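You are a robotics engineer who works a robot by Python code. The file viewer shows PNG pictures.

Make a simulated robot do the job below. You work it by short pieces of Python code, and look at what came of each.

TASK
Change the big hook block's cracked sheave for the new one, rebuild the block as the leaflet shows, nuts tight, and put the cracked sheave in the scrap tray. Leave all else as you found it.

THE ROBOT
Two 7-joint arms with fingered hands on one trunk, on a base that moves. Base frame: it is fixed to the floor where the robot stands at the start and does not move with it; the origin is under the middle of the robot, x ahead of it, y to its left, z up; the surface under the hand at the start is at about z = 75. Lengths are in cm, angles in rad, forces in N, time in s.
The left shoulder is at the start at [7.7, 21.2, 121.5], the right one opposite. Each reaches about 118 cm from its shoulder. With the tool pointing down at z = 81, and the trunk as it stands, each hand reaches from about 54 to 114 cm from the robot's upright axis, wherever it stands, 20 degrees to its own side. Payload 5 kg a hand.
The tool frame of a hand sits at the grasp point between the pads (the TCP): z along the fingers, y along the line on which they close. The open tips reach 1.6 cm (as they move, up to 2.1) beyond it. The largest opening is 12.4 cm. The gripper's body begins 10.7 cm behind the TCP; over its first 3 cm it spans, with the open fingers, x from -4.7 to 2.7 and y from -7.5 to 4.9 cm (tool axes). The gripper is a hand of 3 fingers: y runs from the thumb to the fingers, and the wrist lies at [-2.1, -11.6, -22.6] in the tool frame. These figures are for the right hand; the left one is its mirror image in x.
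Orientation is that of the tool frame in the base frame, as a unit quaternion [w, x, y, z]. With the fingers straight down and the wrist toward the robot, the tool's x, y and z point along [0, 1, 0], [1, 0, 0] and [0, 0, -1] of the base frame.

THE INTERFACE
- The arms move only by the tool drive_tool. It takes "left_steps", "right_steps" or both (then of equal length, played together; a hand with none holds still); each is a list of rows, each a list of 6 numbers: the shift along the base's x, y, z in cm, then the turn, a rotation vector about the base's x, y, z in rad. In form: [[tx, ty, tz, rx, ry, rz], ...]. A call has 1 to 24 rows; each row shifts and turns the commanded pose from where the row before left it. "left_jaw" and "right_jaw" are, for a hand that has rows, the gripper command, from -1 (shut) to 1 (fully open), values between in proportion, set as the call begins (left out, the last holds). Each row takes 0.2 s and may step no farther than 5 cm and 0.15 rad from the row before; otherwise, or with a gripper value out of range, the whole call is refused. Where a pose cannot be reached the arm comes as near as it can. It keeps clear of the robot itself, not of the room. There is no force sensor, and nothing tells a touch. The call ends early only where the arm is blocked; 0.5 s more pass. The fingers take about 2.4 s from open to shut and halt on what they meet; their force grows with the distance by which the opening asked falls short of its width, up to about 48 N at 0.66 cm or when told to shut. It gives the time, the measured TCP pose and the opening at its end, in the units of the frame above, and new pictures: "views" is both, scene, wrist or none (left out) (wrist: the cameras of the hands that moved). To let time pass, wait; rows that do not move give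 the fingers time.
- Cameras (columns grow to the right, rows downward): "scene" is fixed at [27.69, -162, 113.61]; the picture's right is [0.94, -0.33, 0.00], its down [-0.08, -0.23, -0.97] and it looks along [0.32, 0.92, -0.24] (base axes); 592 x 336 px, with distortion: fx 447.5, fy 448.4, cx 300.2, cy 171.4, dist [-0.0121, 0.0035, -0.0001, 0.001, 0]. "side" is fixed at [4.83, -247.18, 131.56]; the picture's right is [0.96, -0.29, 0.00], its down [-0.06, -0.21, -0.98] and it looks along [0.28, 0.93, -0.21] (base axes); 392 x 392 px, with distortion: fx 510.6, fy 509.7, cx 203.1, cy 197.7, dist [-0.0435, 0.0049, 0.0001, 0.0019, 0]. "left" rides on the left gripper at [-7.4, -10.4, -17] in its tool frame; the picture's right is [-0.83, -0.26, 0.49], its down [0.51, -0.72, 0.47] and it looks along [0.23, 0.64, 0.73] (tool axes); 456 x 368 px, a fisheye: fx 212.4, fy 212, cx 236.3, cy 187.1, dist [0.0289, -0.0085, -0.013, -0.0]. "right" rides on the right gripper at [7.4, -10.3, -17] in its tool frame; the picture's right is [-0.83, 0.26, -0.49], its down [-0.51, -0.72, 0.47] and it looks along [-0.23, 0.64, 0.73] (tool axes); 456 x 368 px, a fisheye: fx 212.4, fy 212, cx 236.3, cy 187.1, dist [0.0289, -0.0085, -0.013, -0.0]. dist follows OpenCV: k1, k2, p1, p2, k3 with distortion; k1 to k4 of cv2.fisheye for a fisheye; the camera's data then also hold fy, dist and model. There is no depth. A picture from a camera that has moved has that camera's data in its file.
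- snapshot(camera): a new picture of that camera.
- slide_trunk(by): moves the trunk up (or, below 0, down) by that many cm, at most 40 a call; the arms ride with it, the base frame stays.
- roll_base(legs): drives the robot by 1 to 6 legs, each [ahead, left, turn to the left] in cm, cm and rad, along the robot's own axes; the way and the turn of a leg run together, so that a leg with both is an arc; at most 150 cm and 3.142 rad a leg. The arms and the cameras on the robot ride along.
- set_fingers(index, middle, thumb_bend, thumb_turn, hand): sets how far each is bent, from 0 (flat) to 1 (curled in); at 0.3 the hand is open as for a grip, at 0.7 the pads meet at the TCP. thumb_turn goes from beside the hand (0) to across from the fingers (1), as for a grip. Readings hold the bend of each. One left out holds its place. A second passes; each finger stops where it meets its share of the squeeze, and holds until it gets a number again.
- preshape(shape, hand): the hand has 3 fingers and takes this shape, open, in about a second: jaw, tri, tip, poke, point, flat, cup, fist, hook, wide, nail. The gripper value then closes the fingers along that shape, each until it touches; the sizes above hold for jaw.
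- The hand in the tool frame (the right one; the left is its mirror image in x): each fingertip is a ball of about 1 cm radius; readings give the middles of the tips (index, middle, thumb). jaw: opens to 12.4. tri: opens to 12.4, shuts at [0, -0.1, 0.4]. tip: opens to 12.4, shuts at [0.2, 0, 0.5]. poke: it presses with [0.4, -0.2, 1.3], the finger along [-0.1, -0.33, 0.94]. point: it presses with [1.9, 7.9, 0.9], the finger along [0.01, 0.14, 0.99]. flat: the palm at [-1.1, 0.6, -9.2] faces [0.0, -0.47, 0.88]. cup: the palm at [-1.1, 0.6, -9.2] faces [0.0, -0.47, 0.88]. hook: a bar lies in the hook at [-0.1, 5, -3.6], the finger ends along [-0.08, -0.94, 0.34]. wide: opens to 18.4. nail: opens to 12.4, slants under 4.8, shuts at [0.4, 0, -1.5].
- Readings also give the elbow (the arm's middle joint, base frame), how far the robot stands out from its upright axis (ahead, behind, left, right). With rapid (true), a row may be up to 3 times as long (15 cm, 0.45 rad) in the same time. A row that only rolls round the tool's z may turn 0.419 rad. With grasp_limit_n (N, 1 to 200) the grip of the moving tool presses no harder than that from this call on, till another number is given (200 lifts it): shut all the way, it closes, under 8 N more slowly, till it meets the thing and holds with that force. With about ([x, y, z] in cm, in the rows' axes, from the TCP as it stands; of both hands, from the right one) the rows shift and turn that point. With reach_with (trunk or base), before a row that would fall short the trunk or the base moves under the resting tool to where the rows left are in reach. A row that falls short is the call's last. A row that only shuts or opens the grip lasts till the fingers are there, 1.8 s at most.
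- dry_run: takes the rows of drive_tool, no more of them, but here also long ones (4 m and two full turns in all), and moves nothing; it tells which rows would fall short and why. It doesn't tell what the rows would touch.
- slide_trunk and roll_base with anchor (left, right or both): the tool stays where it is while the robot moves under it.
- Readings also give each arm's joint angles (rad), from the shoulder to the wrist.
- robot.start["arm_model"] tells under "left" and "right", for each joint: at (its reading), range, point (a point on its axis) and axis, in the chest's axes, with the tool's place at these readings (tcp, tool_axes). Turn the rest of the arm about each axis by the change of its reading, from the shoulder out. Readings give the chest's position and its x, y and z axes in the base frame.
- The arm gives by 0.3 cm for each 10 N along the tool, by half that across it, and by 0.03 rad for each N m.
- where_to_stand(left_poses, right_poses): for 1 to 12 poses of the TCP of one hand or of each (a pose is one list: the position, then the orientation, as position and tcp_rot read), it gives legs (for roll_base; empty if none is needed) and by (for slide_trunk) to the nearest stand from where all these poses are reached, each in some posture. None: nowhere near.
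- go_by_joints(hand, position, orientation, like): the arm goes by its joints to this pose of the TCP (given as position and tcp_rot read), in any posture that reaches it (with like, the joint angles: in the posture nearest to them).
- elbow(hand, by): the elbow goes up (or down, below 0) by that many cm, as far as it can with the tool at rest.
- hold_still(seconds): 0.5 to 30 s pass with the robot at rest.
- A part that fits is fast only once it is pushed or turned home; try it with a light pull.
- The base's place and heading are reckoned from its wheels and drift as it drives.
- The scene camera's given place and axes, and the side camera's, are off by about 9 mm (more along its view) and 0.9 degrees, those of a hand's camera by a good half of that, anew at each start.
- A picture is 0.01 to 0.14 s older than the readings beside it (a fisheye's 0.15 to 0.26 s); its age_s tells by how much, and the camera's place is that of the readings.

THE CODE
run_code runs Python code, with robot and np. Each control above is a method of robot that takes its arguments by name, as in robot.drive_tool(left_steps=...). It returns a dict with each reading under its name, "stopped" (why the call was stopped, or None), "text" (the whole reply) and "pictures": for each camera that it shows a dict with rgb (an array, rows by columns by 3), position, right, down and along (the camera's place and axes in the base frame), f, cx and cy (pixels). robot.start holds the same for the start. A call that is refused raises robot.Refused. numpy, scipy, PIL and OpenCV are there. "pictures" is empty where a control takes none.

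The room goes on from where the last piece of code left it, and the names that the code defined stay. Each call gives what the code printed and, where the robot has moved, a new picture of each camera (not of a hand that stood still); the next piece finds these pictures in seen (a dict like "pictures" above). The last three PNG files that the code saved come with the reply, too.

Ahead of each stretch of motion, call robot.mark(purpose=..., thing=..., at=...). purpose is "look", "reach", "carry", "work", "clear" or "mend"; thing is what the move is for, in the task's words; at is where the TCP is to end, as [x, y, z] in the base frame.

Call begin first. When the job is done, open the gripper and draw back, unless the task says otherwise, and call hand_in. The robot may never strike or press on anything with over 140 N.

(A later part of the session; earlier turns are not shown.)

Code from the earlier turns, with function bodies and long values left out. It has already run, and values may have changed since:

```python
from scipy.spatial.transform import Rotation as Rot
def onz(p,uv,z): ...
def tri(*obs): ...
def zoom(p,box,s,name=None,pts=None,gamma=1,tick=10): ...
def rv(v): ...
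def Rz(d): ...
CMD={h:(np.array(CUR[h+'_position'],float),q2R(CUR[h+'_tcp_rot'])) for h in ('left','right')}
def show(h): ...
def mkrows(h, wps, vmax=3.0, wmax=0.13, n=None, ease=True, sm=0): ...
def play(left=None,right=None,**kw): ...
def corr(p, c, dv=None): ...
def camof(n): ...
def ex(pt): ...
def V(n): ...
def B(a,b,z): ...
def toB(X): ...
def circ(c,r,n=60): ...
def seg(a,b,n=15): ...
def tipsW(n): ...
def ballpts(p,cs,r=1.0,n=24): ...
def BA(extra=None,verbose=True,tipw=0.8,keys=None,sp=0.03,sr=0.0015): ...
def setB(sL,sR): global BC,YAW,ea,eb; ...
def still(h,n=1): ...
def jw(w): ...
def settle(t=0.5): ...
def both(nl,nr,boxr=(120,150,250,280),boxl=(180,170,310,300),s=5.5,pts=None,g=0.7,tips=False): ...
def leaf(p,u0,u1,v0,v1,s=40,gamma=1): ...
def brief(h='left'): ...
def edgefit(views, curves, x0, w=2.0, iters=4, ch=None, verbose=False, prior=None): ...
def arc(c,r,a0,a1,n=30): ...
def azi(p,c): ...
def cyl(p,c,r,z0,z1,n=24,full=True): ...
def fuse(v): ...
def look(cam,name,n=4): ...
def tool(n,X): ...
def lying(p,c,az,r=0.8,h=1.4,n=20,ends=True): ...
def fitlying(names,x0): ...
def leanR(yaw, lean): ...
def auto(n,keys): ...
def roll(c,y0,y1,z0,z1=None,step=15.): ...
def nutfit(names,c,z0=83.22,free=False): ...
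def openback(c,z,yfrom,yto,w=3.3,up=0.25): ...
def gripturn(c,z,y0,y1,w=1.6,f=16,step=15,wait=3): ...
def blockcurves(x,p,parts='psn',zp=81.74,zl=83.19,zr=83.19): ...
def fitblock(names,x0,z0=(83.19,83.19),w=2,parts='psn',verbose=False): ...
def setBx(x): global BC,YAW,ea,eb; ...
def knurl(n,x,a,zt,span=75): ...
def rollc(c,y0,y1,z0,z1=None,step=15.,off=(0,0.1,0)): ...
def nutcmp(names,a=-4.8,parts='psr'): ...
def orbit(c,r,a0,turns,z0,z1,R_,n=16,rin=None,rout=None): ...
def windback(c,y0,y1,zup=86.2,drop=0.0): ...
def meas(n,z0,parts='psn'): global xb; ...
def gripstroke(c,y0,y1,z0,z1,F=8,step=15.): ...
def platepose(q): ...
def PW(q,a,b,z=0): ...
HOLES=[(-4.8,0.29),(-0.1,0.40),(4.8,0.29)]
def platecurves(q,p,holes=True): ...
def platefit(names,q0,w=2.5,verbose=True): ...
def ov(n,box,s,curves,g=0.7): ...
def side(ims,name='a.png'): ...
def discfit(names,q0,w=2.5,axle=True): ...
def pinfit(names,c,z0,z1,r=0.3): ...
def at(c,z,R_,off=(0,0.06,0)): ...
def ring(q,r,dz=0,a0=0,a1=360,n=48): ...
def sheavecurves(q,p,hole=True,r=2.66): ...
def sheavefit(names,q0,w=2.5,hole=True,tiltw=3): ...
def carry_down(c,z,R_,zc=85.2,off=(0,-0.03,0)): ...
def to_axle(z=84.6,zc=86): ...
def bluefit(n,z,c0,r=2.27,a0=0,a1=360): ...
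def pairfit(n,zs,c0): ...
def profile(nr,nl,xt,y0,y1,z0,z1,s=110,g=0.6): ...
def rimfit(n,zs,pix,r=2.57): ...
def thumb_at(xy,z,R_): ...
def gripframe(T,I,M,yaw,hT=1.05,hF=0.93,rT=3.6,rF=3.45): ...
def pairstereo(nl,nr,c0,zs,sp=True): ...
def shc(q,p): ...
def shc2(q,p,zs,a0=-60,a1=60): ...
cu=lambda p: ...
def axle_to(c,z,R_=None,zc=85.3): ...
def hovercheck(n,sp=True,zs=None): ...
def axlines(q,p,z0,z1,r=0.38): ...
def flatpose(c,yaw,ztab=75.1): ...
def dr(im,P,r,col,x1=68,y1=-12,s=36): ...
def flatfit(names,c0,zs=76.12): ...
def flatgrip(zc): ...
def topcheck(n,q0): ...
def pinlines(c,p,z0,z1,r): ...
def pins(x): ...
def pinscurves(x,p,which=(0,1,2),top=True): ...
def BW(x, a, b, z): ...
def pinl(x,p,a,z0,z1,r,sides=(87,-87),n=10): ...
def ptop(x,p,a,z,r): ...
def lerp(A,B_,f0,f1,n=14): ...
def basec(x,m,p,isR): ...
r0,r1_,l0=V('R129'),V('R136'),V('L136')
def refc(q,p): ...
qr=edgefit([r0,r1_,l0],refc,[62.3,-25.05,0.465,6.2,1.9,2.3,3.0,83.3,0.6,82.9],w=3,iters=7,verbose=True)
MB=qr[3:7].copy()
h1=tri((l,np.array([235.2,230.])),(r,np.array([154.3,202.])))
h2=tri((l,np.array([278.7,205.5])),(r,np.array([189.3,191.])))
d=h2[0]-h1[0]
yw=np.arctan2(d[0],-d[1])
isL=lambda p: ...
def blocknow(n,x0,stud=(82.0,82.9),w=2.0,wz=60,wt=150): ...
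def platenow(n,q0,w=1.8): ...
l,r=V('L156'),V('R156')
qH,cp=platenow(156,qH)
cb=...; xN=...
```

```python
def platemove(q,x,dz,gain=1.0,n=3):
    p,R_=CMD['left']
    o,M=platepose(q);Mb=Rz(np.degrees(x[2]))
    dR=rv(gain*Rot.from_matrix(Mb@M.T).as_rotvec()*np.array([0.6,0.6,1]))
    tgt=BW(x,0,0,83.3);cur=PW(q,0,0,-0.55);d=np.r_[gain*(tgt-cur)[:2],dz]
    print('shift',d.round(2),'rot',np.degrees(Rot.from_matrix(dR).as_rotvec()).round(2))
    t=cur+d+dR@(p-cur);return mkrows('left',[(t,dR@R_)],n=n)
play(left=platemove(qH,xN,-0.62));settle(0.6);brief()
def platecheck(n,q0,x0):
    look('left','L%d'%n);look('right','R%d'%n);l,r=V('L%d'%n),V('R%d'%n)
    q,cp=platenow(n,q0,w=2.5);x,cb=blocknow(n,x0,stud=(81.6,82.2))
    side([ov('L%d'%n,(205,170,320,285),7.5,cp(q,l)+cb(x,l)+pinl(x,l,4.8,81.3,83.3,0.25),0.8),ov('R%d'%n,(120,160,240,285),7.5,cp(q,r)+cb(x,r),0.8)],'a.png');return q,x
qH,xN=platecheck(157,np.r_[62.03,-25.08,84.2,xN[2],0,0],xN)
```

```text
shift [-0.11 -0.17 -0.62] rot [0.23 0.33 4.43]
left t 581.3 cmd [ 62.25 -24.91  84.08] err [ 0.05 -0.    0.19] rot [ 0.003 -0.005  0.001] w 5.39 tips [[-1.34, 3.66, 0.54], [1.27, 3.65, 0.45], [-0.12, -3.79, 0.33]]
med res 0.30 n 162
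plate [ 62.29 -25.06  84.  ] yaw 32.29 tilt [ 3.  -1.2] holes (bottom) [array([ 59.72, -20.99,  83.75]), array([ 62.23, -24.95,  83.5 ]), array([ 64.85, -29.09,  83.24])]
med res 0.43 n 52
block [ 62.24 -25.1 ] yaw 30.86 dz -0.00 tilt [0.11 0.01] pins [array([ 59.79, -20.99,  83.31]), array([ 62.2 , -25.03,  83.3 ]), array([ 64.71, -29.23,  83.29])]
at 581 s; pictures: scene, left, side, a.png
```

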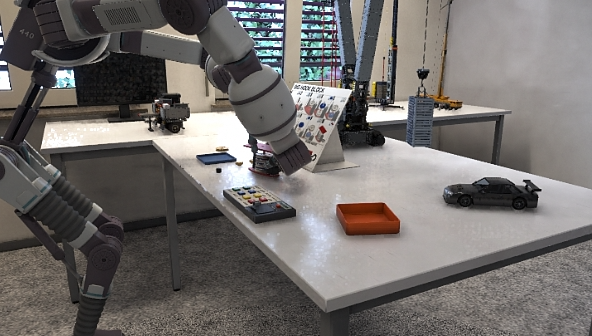

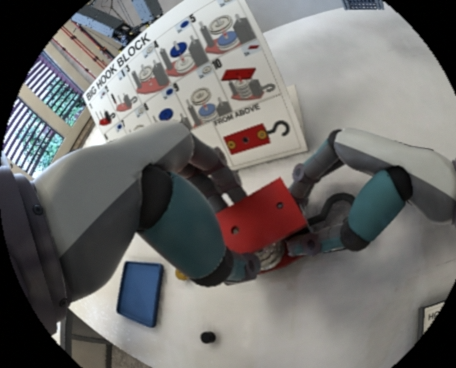

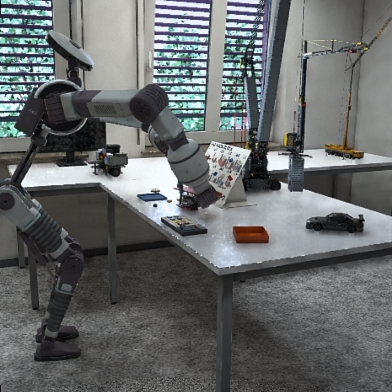

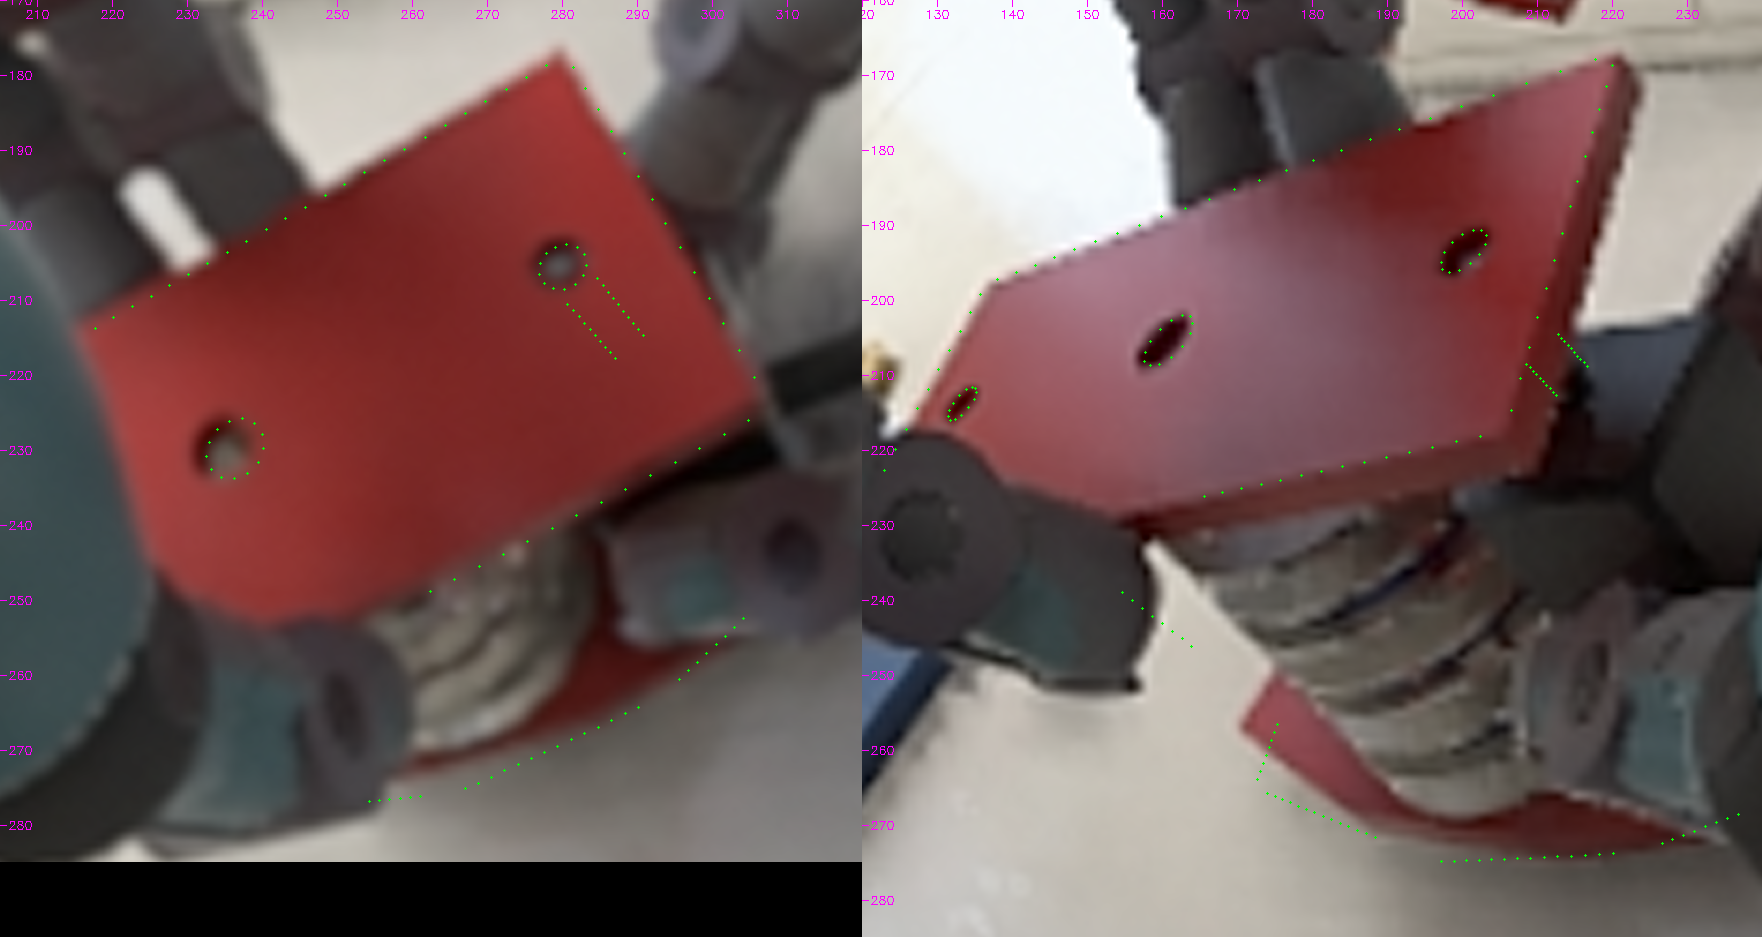

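```python
show('right');show('left')
look('scene','C157');look('side','D157')
side([zoom(V('C157'),(200,70,330,200),7,gamma=0.8),zoom(V('D157'),(150,130,240,230),9,gamma=0.8)],'a.png')
side([zoom(V('R156'),(0,0,456,368),2,gamma=0.8),zoom(V('R157'),(0,0,456,368),2,gamma=0.8)],'b.png')
side([zoom(V('L156'),(0,0,456,368),2,gamma=0.8),zoom(V('L157'),(0,0,456,368),2,gamma=0.8)],'c.png')
for n in('L156','R156','L157','R157'): print(n,np.round(V(n)['position'],2))
```

```text
right t 581.3 pos [ 64.57 -29.36  78.53] err [ 0.11 -0.11 -0.12] rot err [-0.001 -0.006  0.   ] w 1.97 tips [[0.65, 2.0, 0.51], [-1.44, 1.79, 0.35], [0.73, -2.48, 0.3]] bend [0.64, 0.65, 0.61, 0.99] elbow [39.3, -57.36, 124.21] q [-0.864, 2.262, 0.346, 1.494, 0.7, 0.962, 1.815]
left t 581.3 pos [ 62.3  -24.91  84.27] err [ 0.05 -0.    0.19] rot err [ 0.003 -0.005  0.001] w 5.39 tips [[-1.34, 3.66, 0.54], [1.27, 3.65, 0.45], [-0.12, -3.79, 0.33]] bend [0.53, 0.53, 0.53, 1.0] elbow [54.4, 15.04, 111.98] q [1.895, -0.058, -1.702, 1.644, 0.867, -1.876, 2.197]
L156 [ 56.27 -35.59 101.83]
R156 [ 60.71 -44.3   92.16]
L157 [ 57.13 -36.33 101.06]
R157 [ 60.63 -44.37  92.02]
at 581 s; pictures: a.png, b.png, c.png
```

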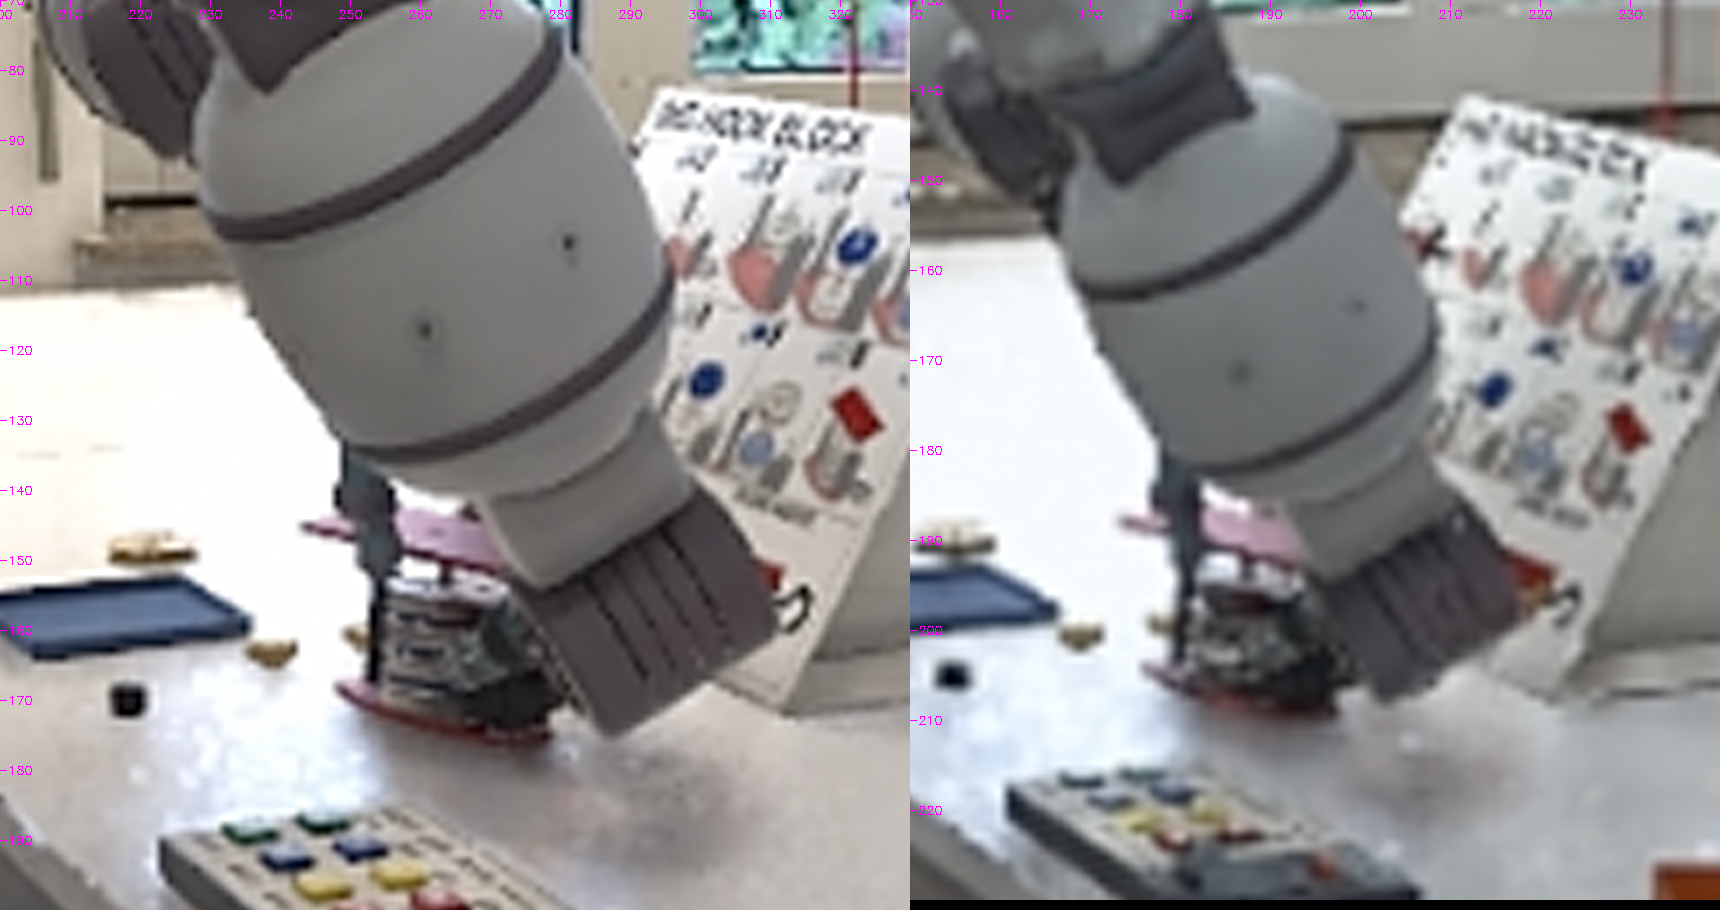

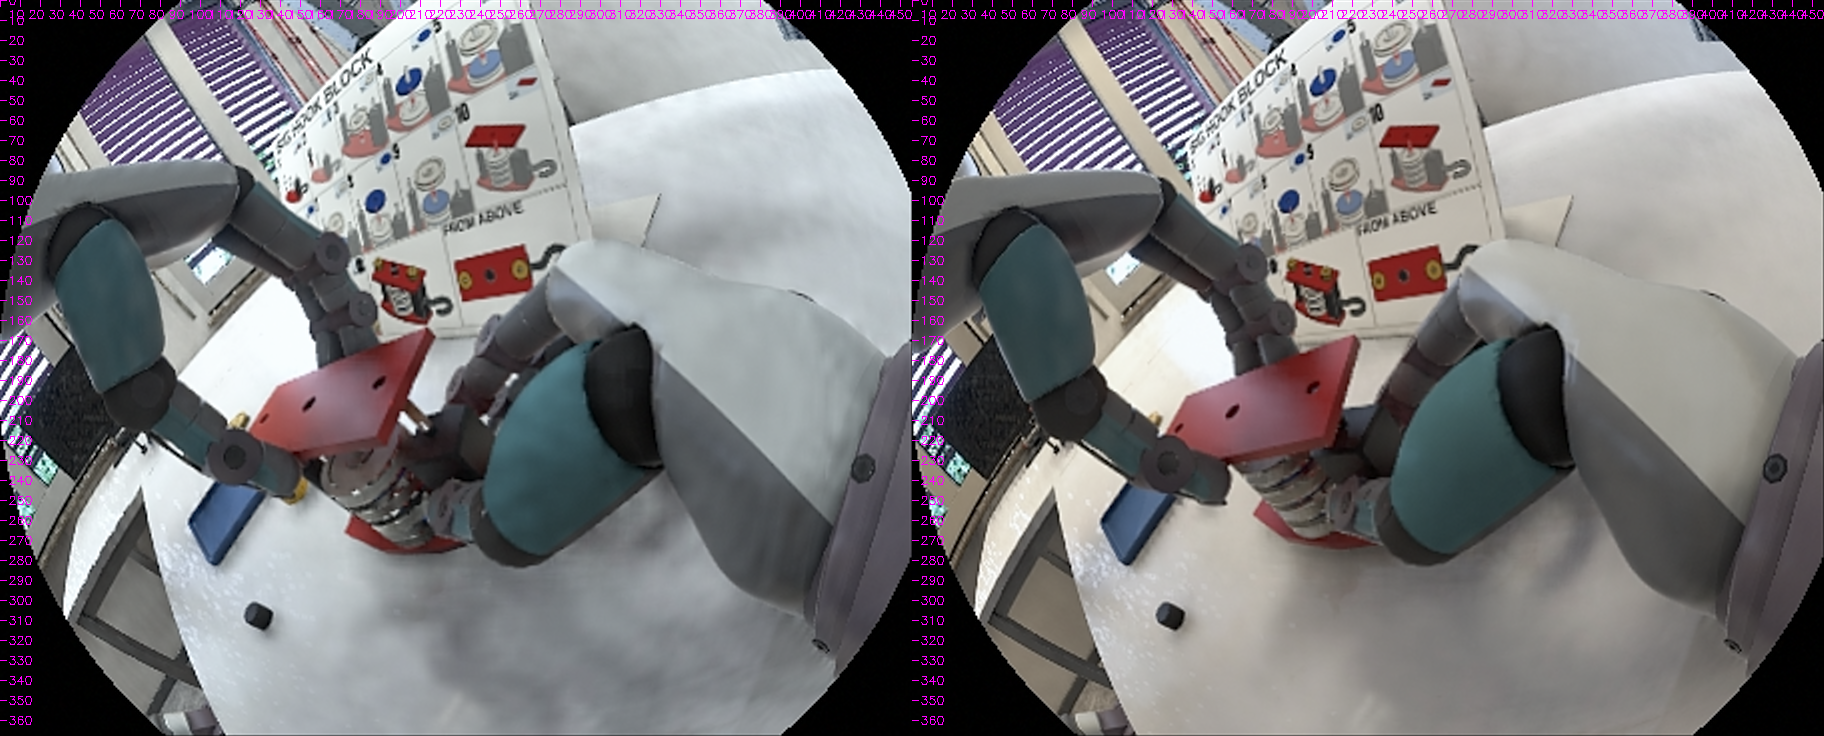

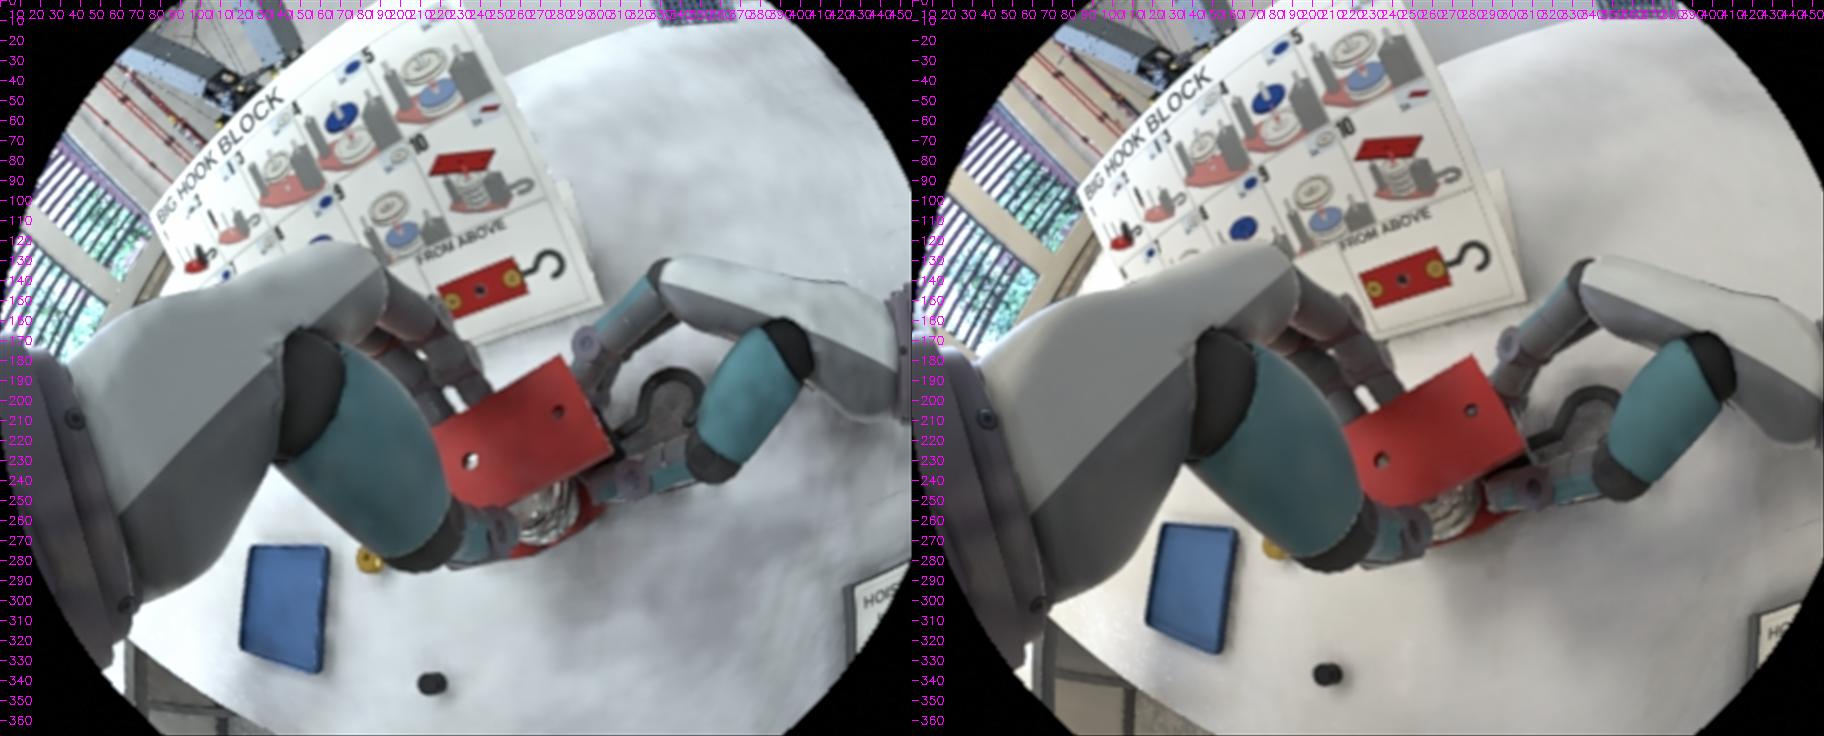

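```python
robot.mark(purpose='mend',thing='hook block',at=CMD['right'][0].round(1).tolist())
p,R_=CMD['left']
play(left=[(p+[0,0,0.15],R_),(p+[0,0,0.3],R_),(p+[0,0,0.3],R_)],right=still('right',3),right_jaw=jw(3.3));settle(0.8);show('right');brief()
qH,xN=platecheck(158,np.r_[62.05,-25.08,84.5,np.radians(30.5),0,0],np.r_[62.05,-25.07,np.radians(30.5),0,0,0])
```

```text
right t 583.8 pos [ 64.53 -29.08  78.64] err [ 0.07  0.17 -0.01] rot err [ 0.002 -0.002 -0.003] w 3.53 tips [[0.97, 2.59, 0.51], [-1.55, 2.6, 0.39], [0.02, -2.8, 0.25]] bend [0.59, 0.6, 0.58, 1.0] elbow [39.22, -57.2, 124.08] q [-0.864, 2.265, 0.344, 1.492, 0.7, 0.963, 1.822]
left t 583.8 cmd [ 62.25 -24.91  84.38] err [0.08 0.09 0.02] rot [ 0.002 -0.004 -0.002] w 5.35 tips [[-1.34, 3.66, 0.54], [1.27, 3.65, 0.45], [-0.04, -3.91, 0.44]]
med res 0.31 n 177
plate [ 62.09 -25.03  84.37] yaw 30.69 tilt [ 1.3 -1. ] holes (bottom) [array([ 59.65, -20.88,  83.98]), array([ 62.04, -24.93,  83.87]), array([ 64.55, -29.14,  83.76])]
med res 0.32 n 60
block [ 62.26 -25.09] yaw 26.52 dz 0.00 tilt [0.04 0.01] pins [array([ 60.12, -20.8 ,  83.3 ]), array([ 62.22, -25.  ,  83.3 ]), array([ 64.41, -29.39,  83.3 ])]
at 584 s; pictures: scene, right, side, a.png
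```

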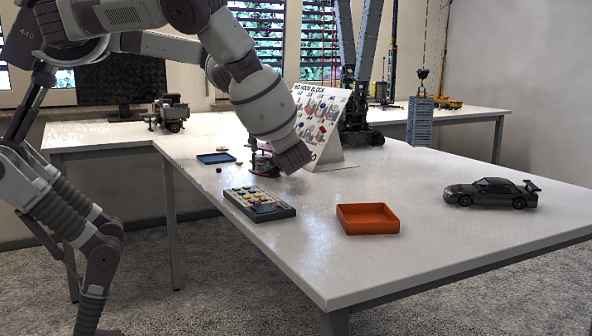

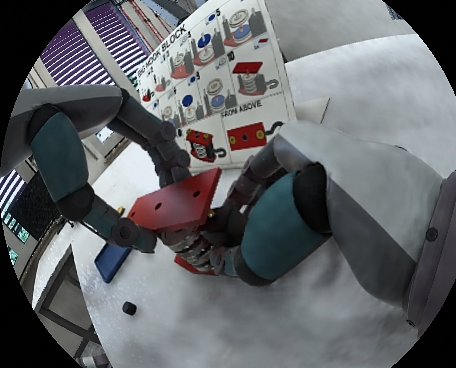

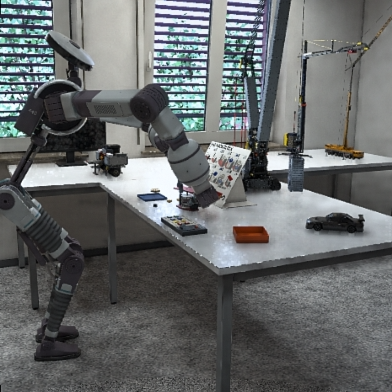

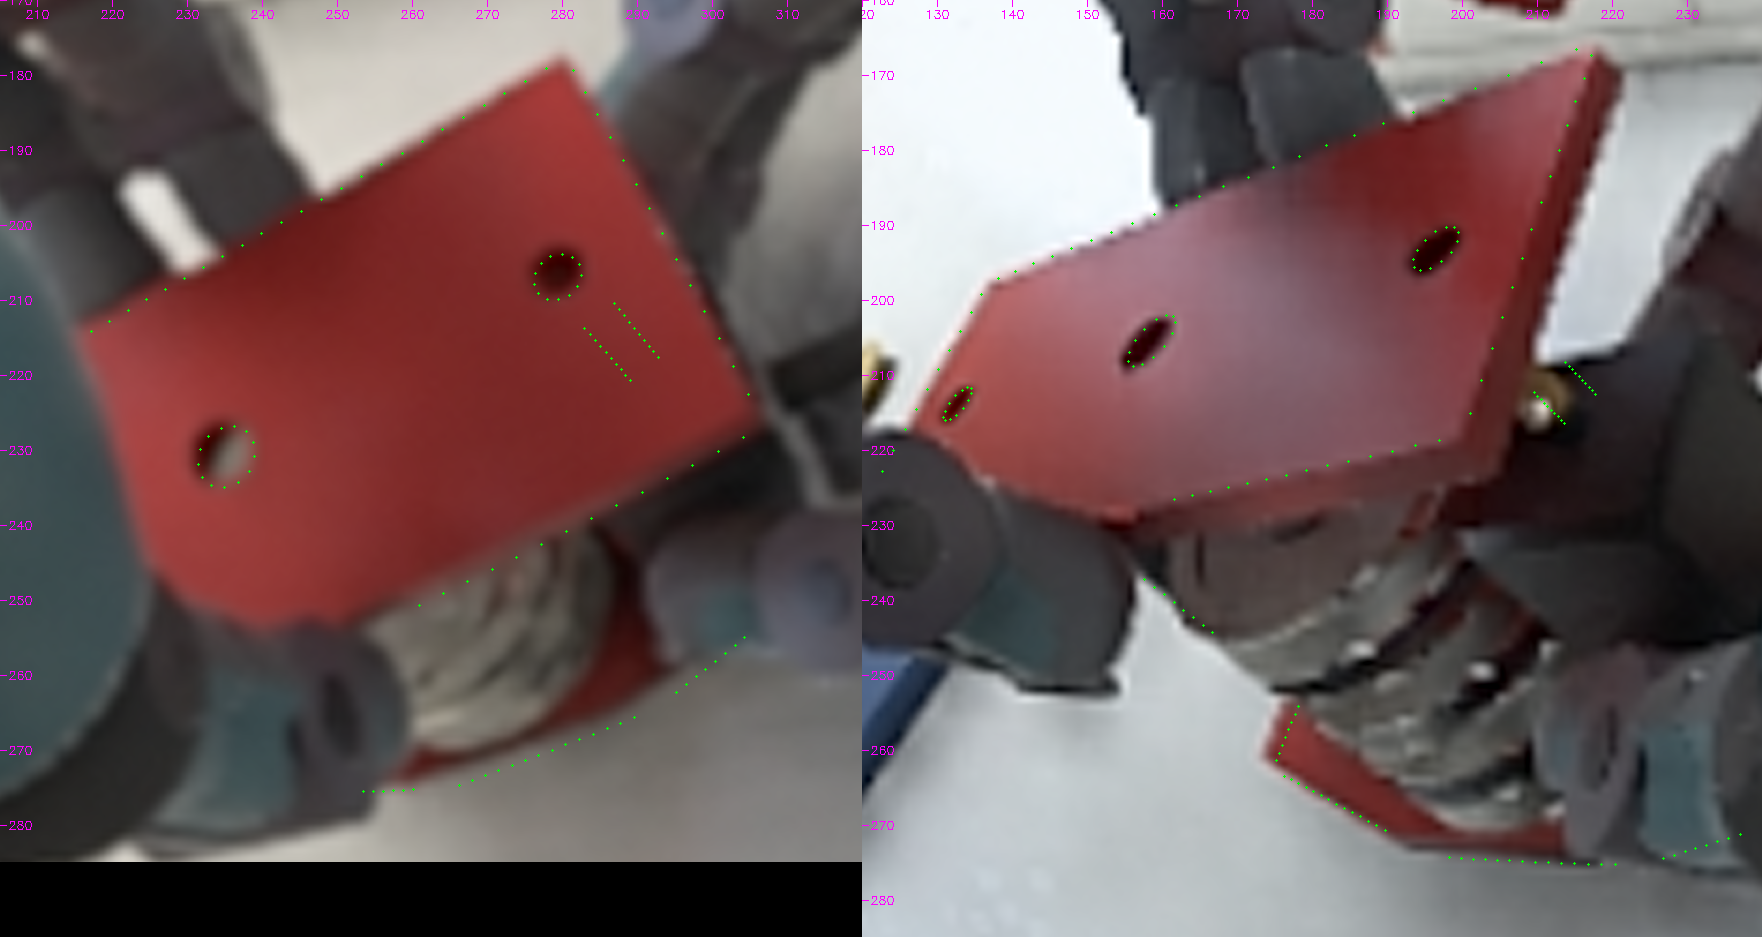

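```python
def blockfit2(n,x0,w=3.0,show_=True,q=None):
    l,r=V('L%d'%n),V('R%d'%n);m=MB
    def cur(y,p):
        x=np.r_[y[:3],0,0,0];zb,zt=75.12,75.68
        V0=lambda z:BW(x,-m[0],-m[1],z);V1=lambda z:BW(x,-m[2],-m[3],z);V2=lambda z:BW(x,m[2],-m[3],z);V3=lambda z:BW(x,m[0],-m[1],z)
        c=BW(x,-0.1,0,75.72);az=azi(p,c)
        if isL(p): return [lerp(V0(zt),V1(zt),0.85,0.97,4),lerp(V1(zb),V2(zb),0.1,0.9),lerp(V2(zb),V3(zb),0.05,0.2,4),arc(c,2.6,az-25,az+45,14)]
        return [lerp(V0(zt),BW(x,-m[0],0,zt),0.1,0.75,8),lerp(V0(zt),V1(zt),0.1,0.85),lerp(V1(zb),V2(zb),0.1,0.65),arc(c,2.6,az-80,az-35,10)]+pinl(x,p,-4.8,78.8,79.9,0.747,sides=(-87,),n=6)
    y=edgefit([l,r],cur,x0[:3],w=w,iters=8,verbose=True);x=np.r_[y,0,0,0]
    print('block',x[:2].round(2),'yaw %.2f'%np.degrees(x[2]),'pins',[BW(x,a,0,83.3)[:2].round(2) for a in(-4.8,-0.1,4.8)])
    if show_:
        ex=lambda p:pinl(x,p,4.8,81.3,83.3,0.25)+[arc(BW(x,-0.1,0,81.17),2.62,0,360,40)]+([] if q is None else platecurves(q,p))
        side([ov('L%d'%n,(225,190,315,285),9,cur(y,l)+ex(l),0.7),ov('R%d'%n,(140,185,240,285),9,cur(y,r)+ex(r),0.7)],'a.png')
    return x
for x0 in([62.26,-24.8,0.46],[62.1,-24.7,0.44],[62.3,-24.9,0.42]):
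    xN=blockfit2(158,np.array(x0))
```

```text
med res 0.39 n 75
block [ 62.25 -24.82] yaw 27.14 pins [array([ 60.06, -20.55]), array([ 62.2 , -24.74]), array([ 64.44, -29.1 ])]
med res 0.43 n 76
block [ 62.25 -24.83] yaw 27.25 pins [array([ 60.06, -20.56]), array([ 62.21, -24.74]), array([ 64.45, -29.1 ])]
med res 0.40 n 73
block [ 62.26 -24.84] yaw 27.29 pins [array([ 60.06, -20.58]), array([ 62.22, -24.75]), array([ 64.46, -29.11])]
at 584 s; pictures: a.png
```

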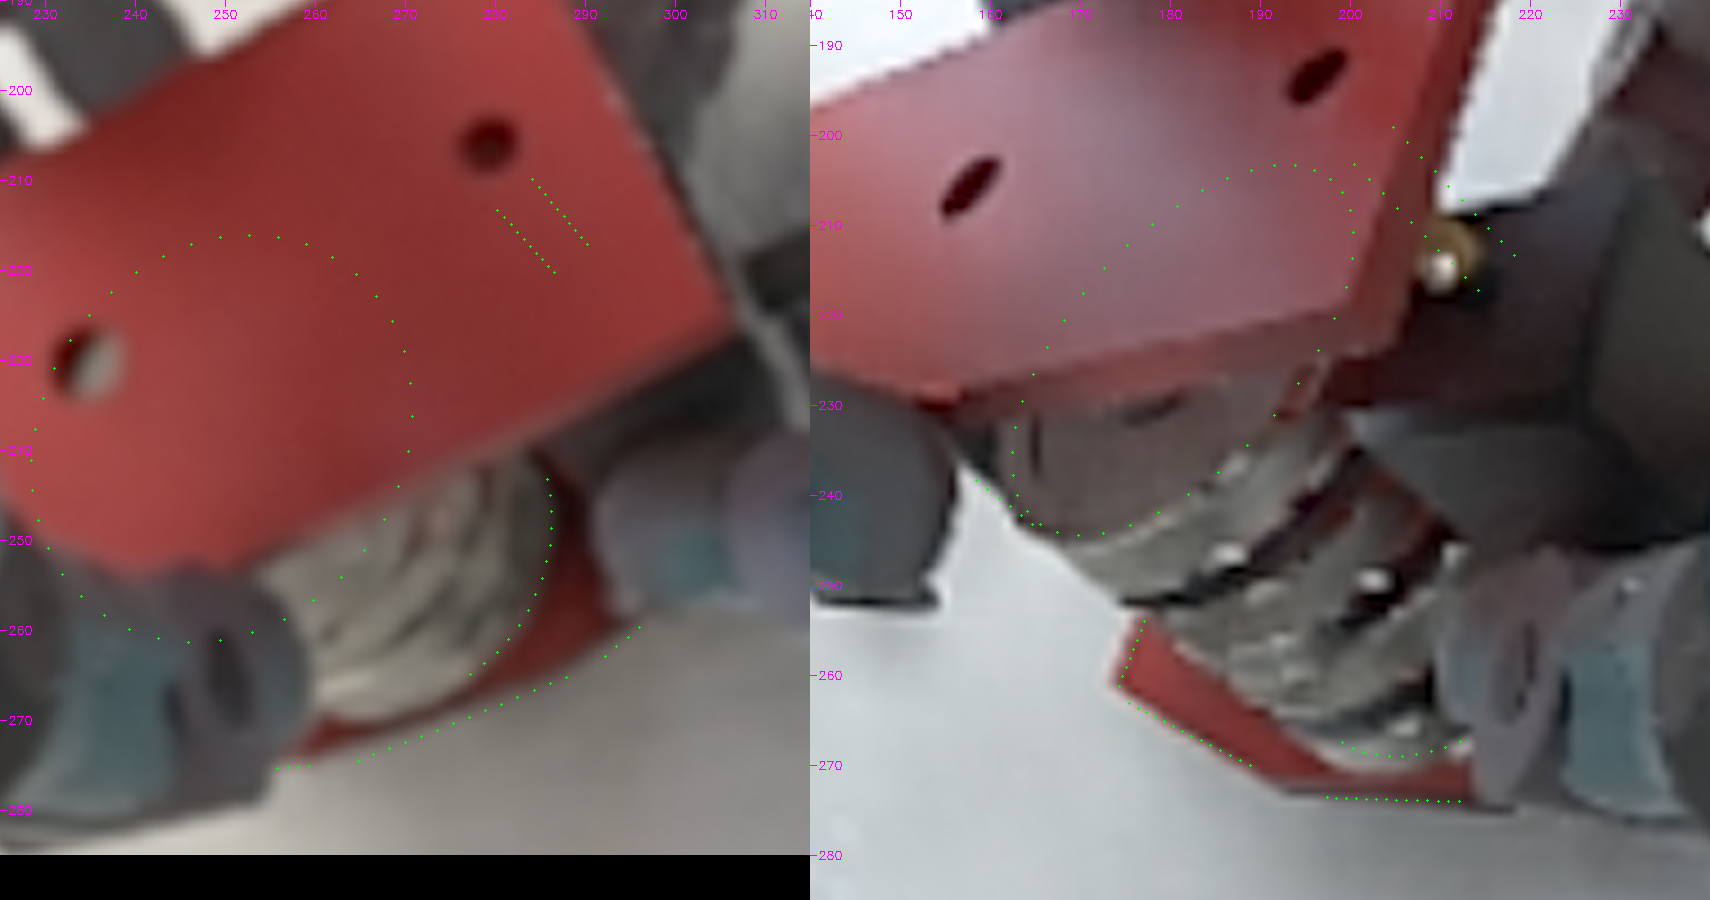

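```python
xN=np.array([62.15,-24.8,np.radians(26.2),0,0,0])
robot.mark(purpose='carry',thing='top plate',at=[62.3,-24.7,82.0])
qH2=qH.copy();qH2[4:]=np.radians([0.3,-0.5])
play(left=platemove(qH2,xN,-0.1));settle(0.6);brief()
look('left','L159');look('right','R159')
qH,cp=platenow(159,np.r_[62.15,-24.8,84.3,np.radians(26.2),0,0],w=2.5)
xN2=blockfit2(159,xN,q=qH)
```

```text
shift [ 0.05  0.22 -0.1 ] rot [-0.3   0.18 -4.49]
left t 585.3 cmd [ 62.31 -24.7   84.28] err [0.01 0.05 0.04] rot [-0.004  0.001  0.002] w 5.35 tips [[-1.34, 3.66, 0.54], [1.27, 3.65, 0.45], [-0.04, -3.91, 0.44]]
med res 0.31 n 174
plate [ 62.11 -24.89  84.31] yaw 26.32 tilt [ 1.1 -0.1] holes (bottom) [array([ 59.98, -20.58,  83.9 ]), array([ 62.06, -24.79,  83.81]), array([ 64.24, -29.18,  83.72])]
med res 0.20 n 68
block [ 62.2  -24.83] yaw 25.90 pins [array([ 60.1 , -20.51]), array([ 62.16, -24.74]), array([ 64.3 , -29.15])]
at 585 s; pictures: scene, left, side, a.png
```

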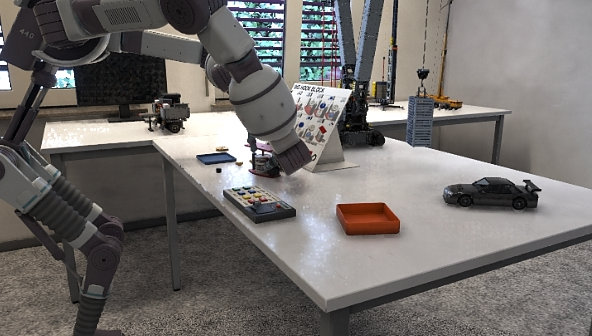

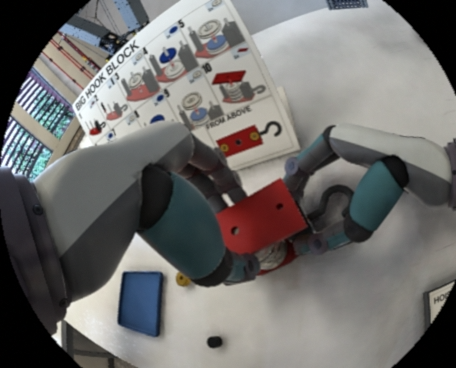

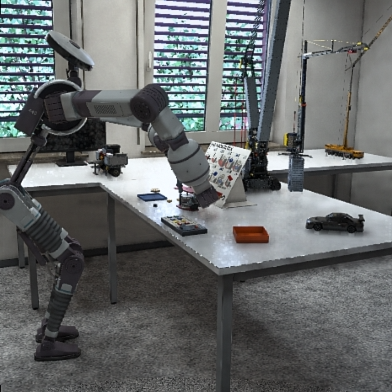

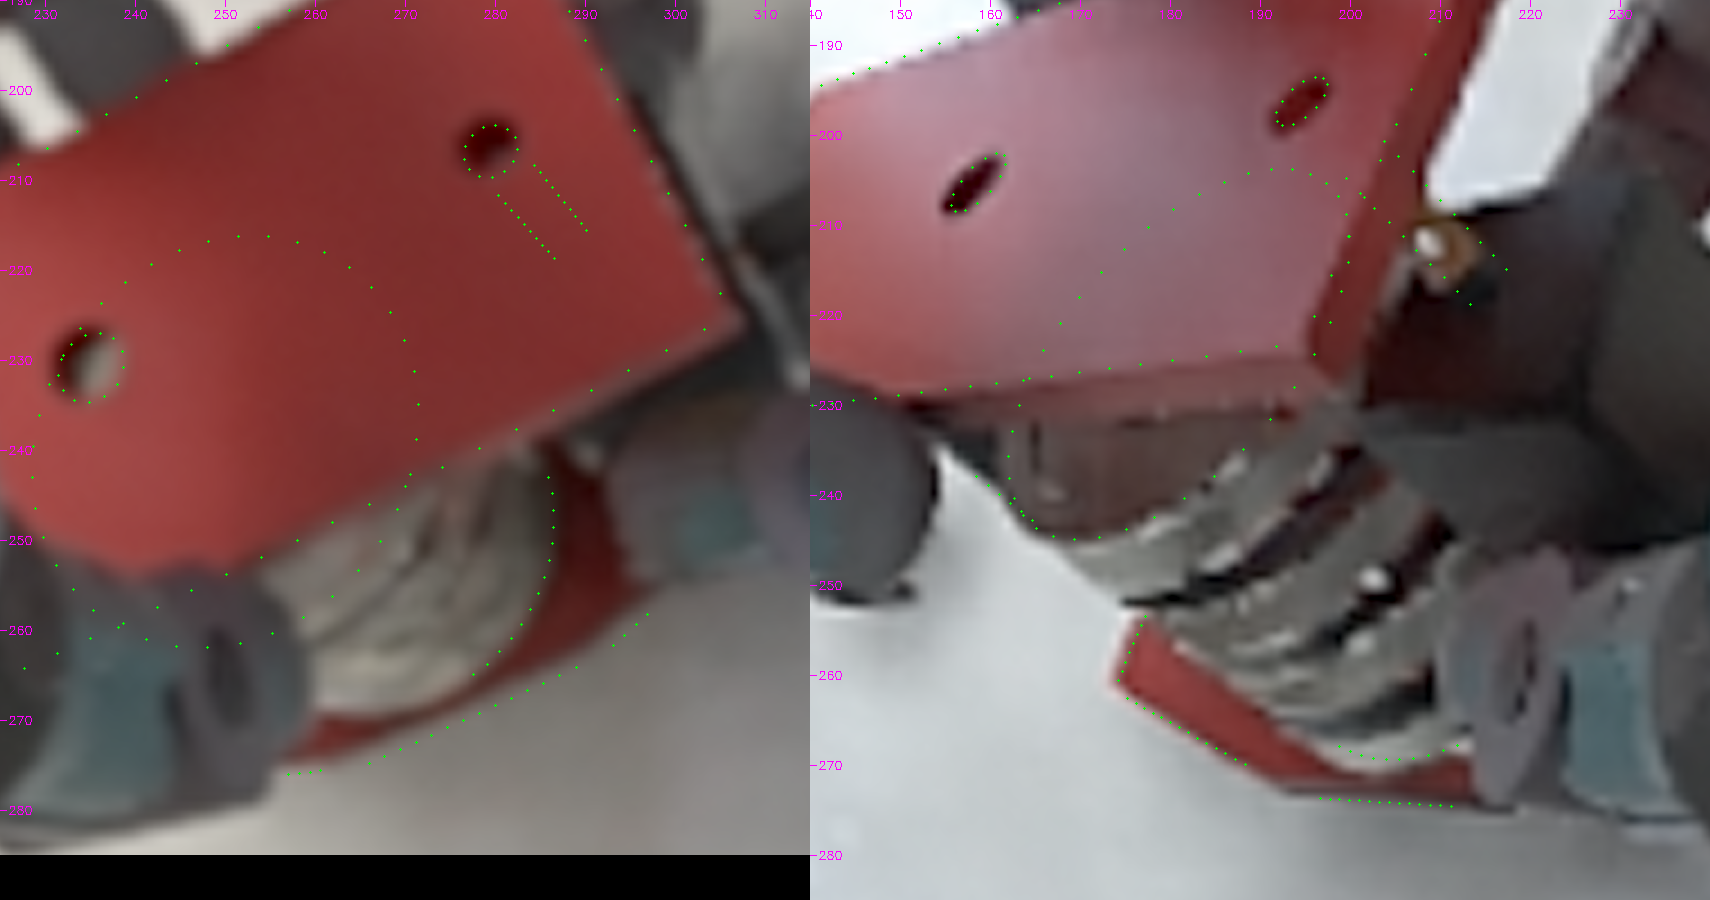

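```python
p,R_=CMD['left'];c=p[:2]+np.array([0.06,0.06]);R7=Rz(-0.3)@R_
play(left=[(np.r_[c,z],R7) for z in (84.2,84.05,83.9,83.75,83.6,83.45,83.35)]);settle(0.6);brief()
both('L160','R160',boxr=(120,165,240,285),boxl=(205,170,320,285),s=7,g=0.8)
```

```text
left t 587.6 cmd [ 62.37 -24.64  83.35] err [-0.04 -0.02 -0.09] rot [-0.003  0.003  0.008] w 5.35 tips [[-1.34, 3.66, 0.54], [1.27, 3.65, 0.45], [-0.04, -3.91, 0.44]]
at 588 s; pictures: scene, left, side, a.png
```

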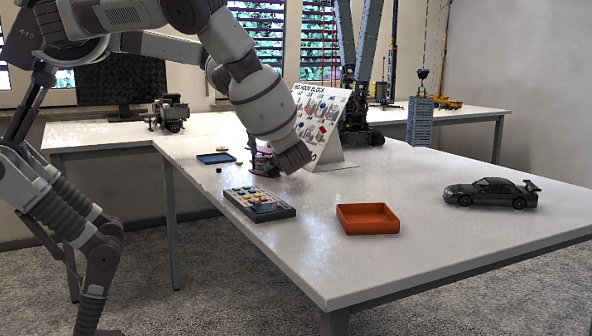

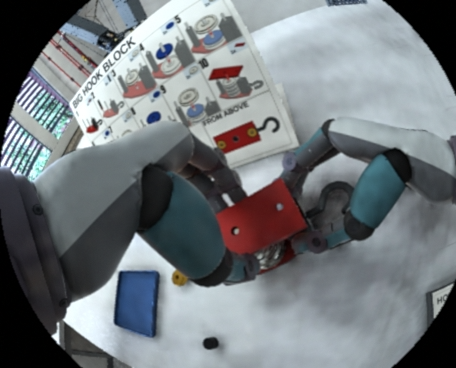

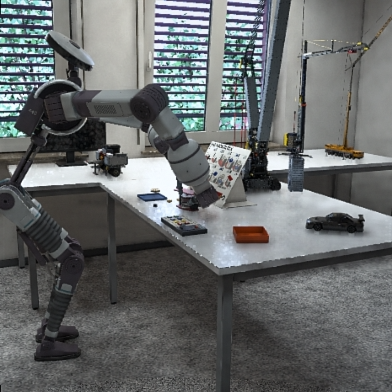

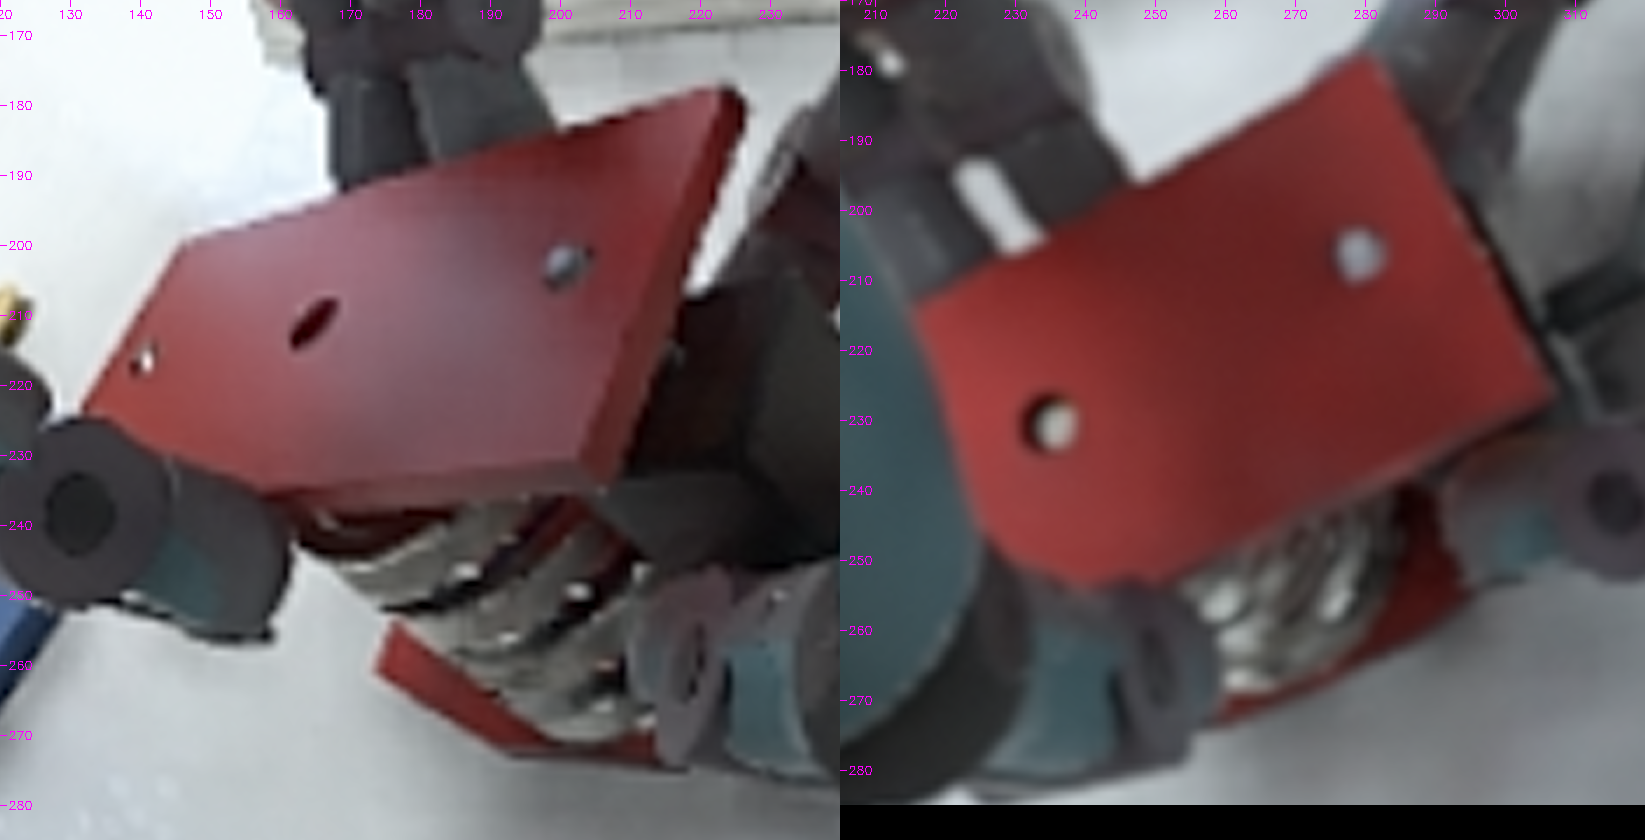

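```python
p,R_=CMD['left'];c=p[:2]
play(left=[(np.r_[c,z],R_) for z in (83.15,82.9,82.6,82.3,82.05,81.9,81.8)]);settle(0.5);brief()
look('left','L161');look('right','R161')
qH,cp=platenow(161,np.r_[62.18,-24.83,81.8,np.radians(26.0),0,0],w=2.5)
l,r=V('L161'),V('R161')
side([ov('L161',(205,170,320,285),7.5,cp(qH,l),0.8),ov('R161',(125,170,245,290),7.5,cp(qH,r),0.8)],'a.png')
```

```text
left t 589.7 cmd [ 62.37 -24.64  81.8 ] err [-0.08  0.08  0.14] rot [-0.002  0.002  0.006] w 5.35 tips [[-1.25, 3.49, 0.39], [1.27, 3.65, 0.45], [-0.04, -3.91, 0.44]]
med res 0.30 n 141
plate [ 62.16 -24.69  81.89] yaw 26.92 tilt [-0.1  1.5] holes (bottom) [array([ 59.98, -20.42,  81.39]), array([ 62.1 , -24.61,  81.39]), array([ 64.32, -28.98,  81.4 ])]
at 590 s; pictures: scene, left, side, a.png
```

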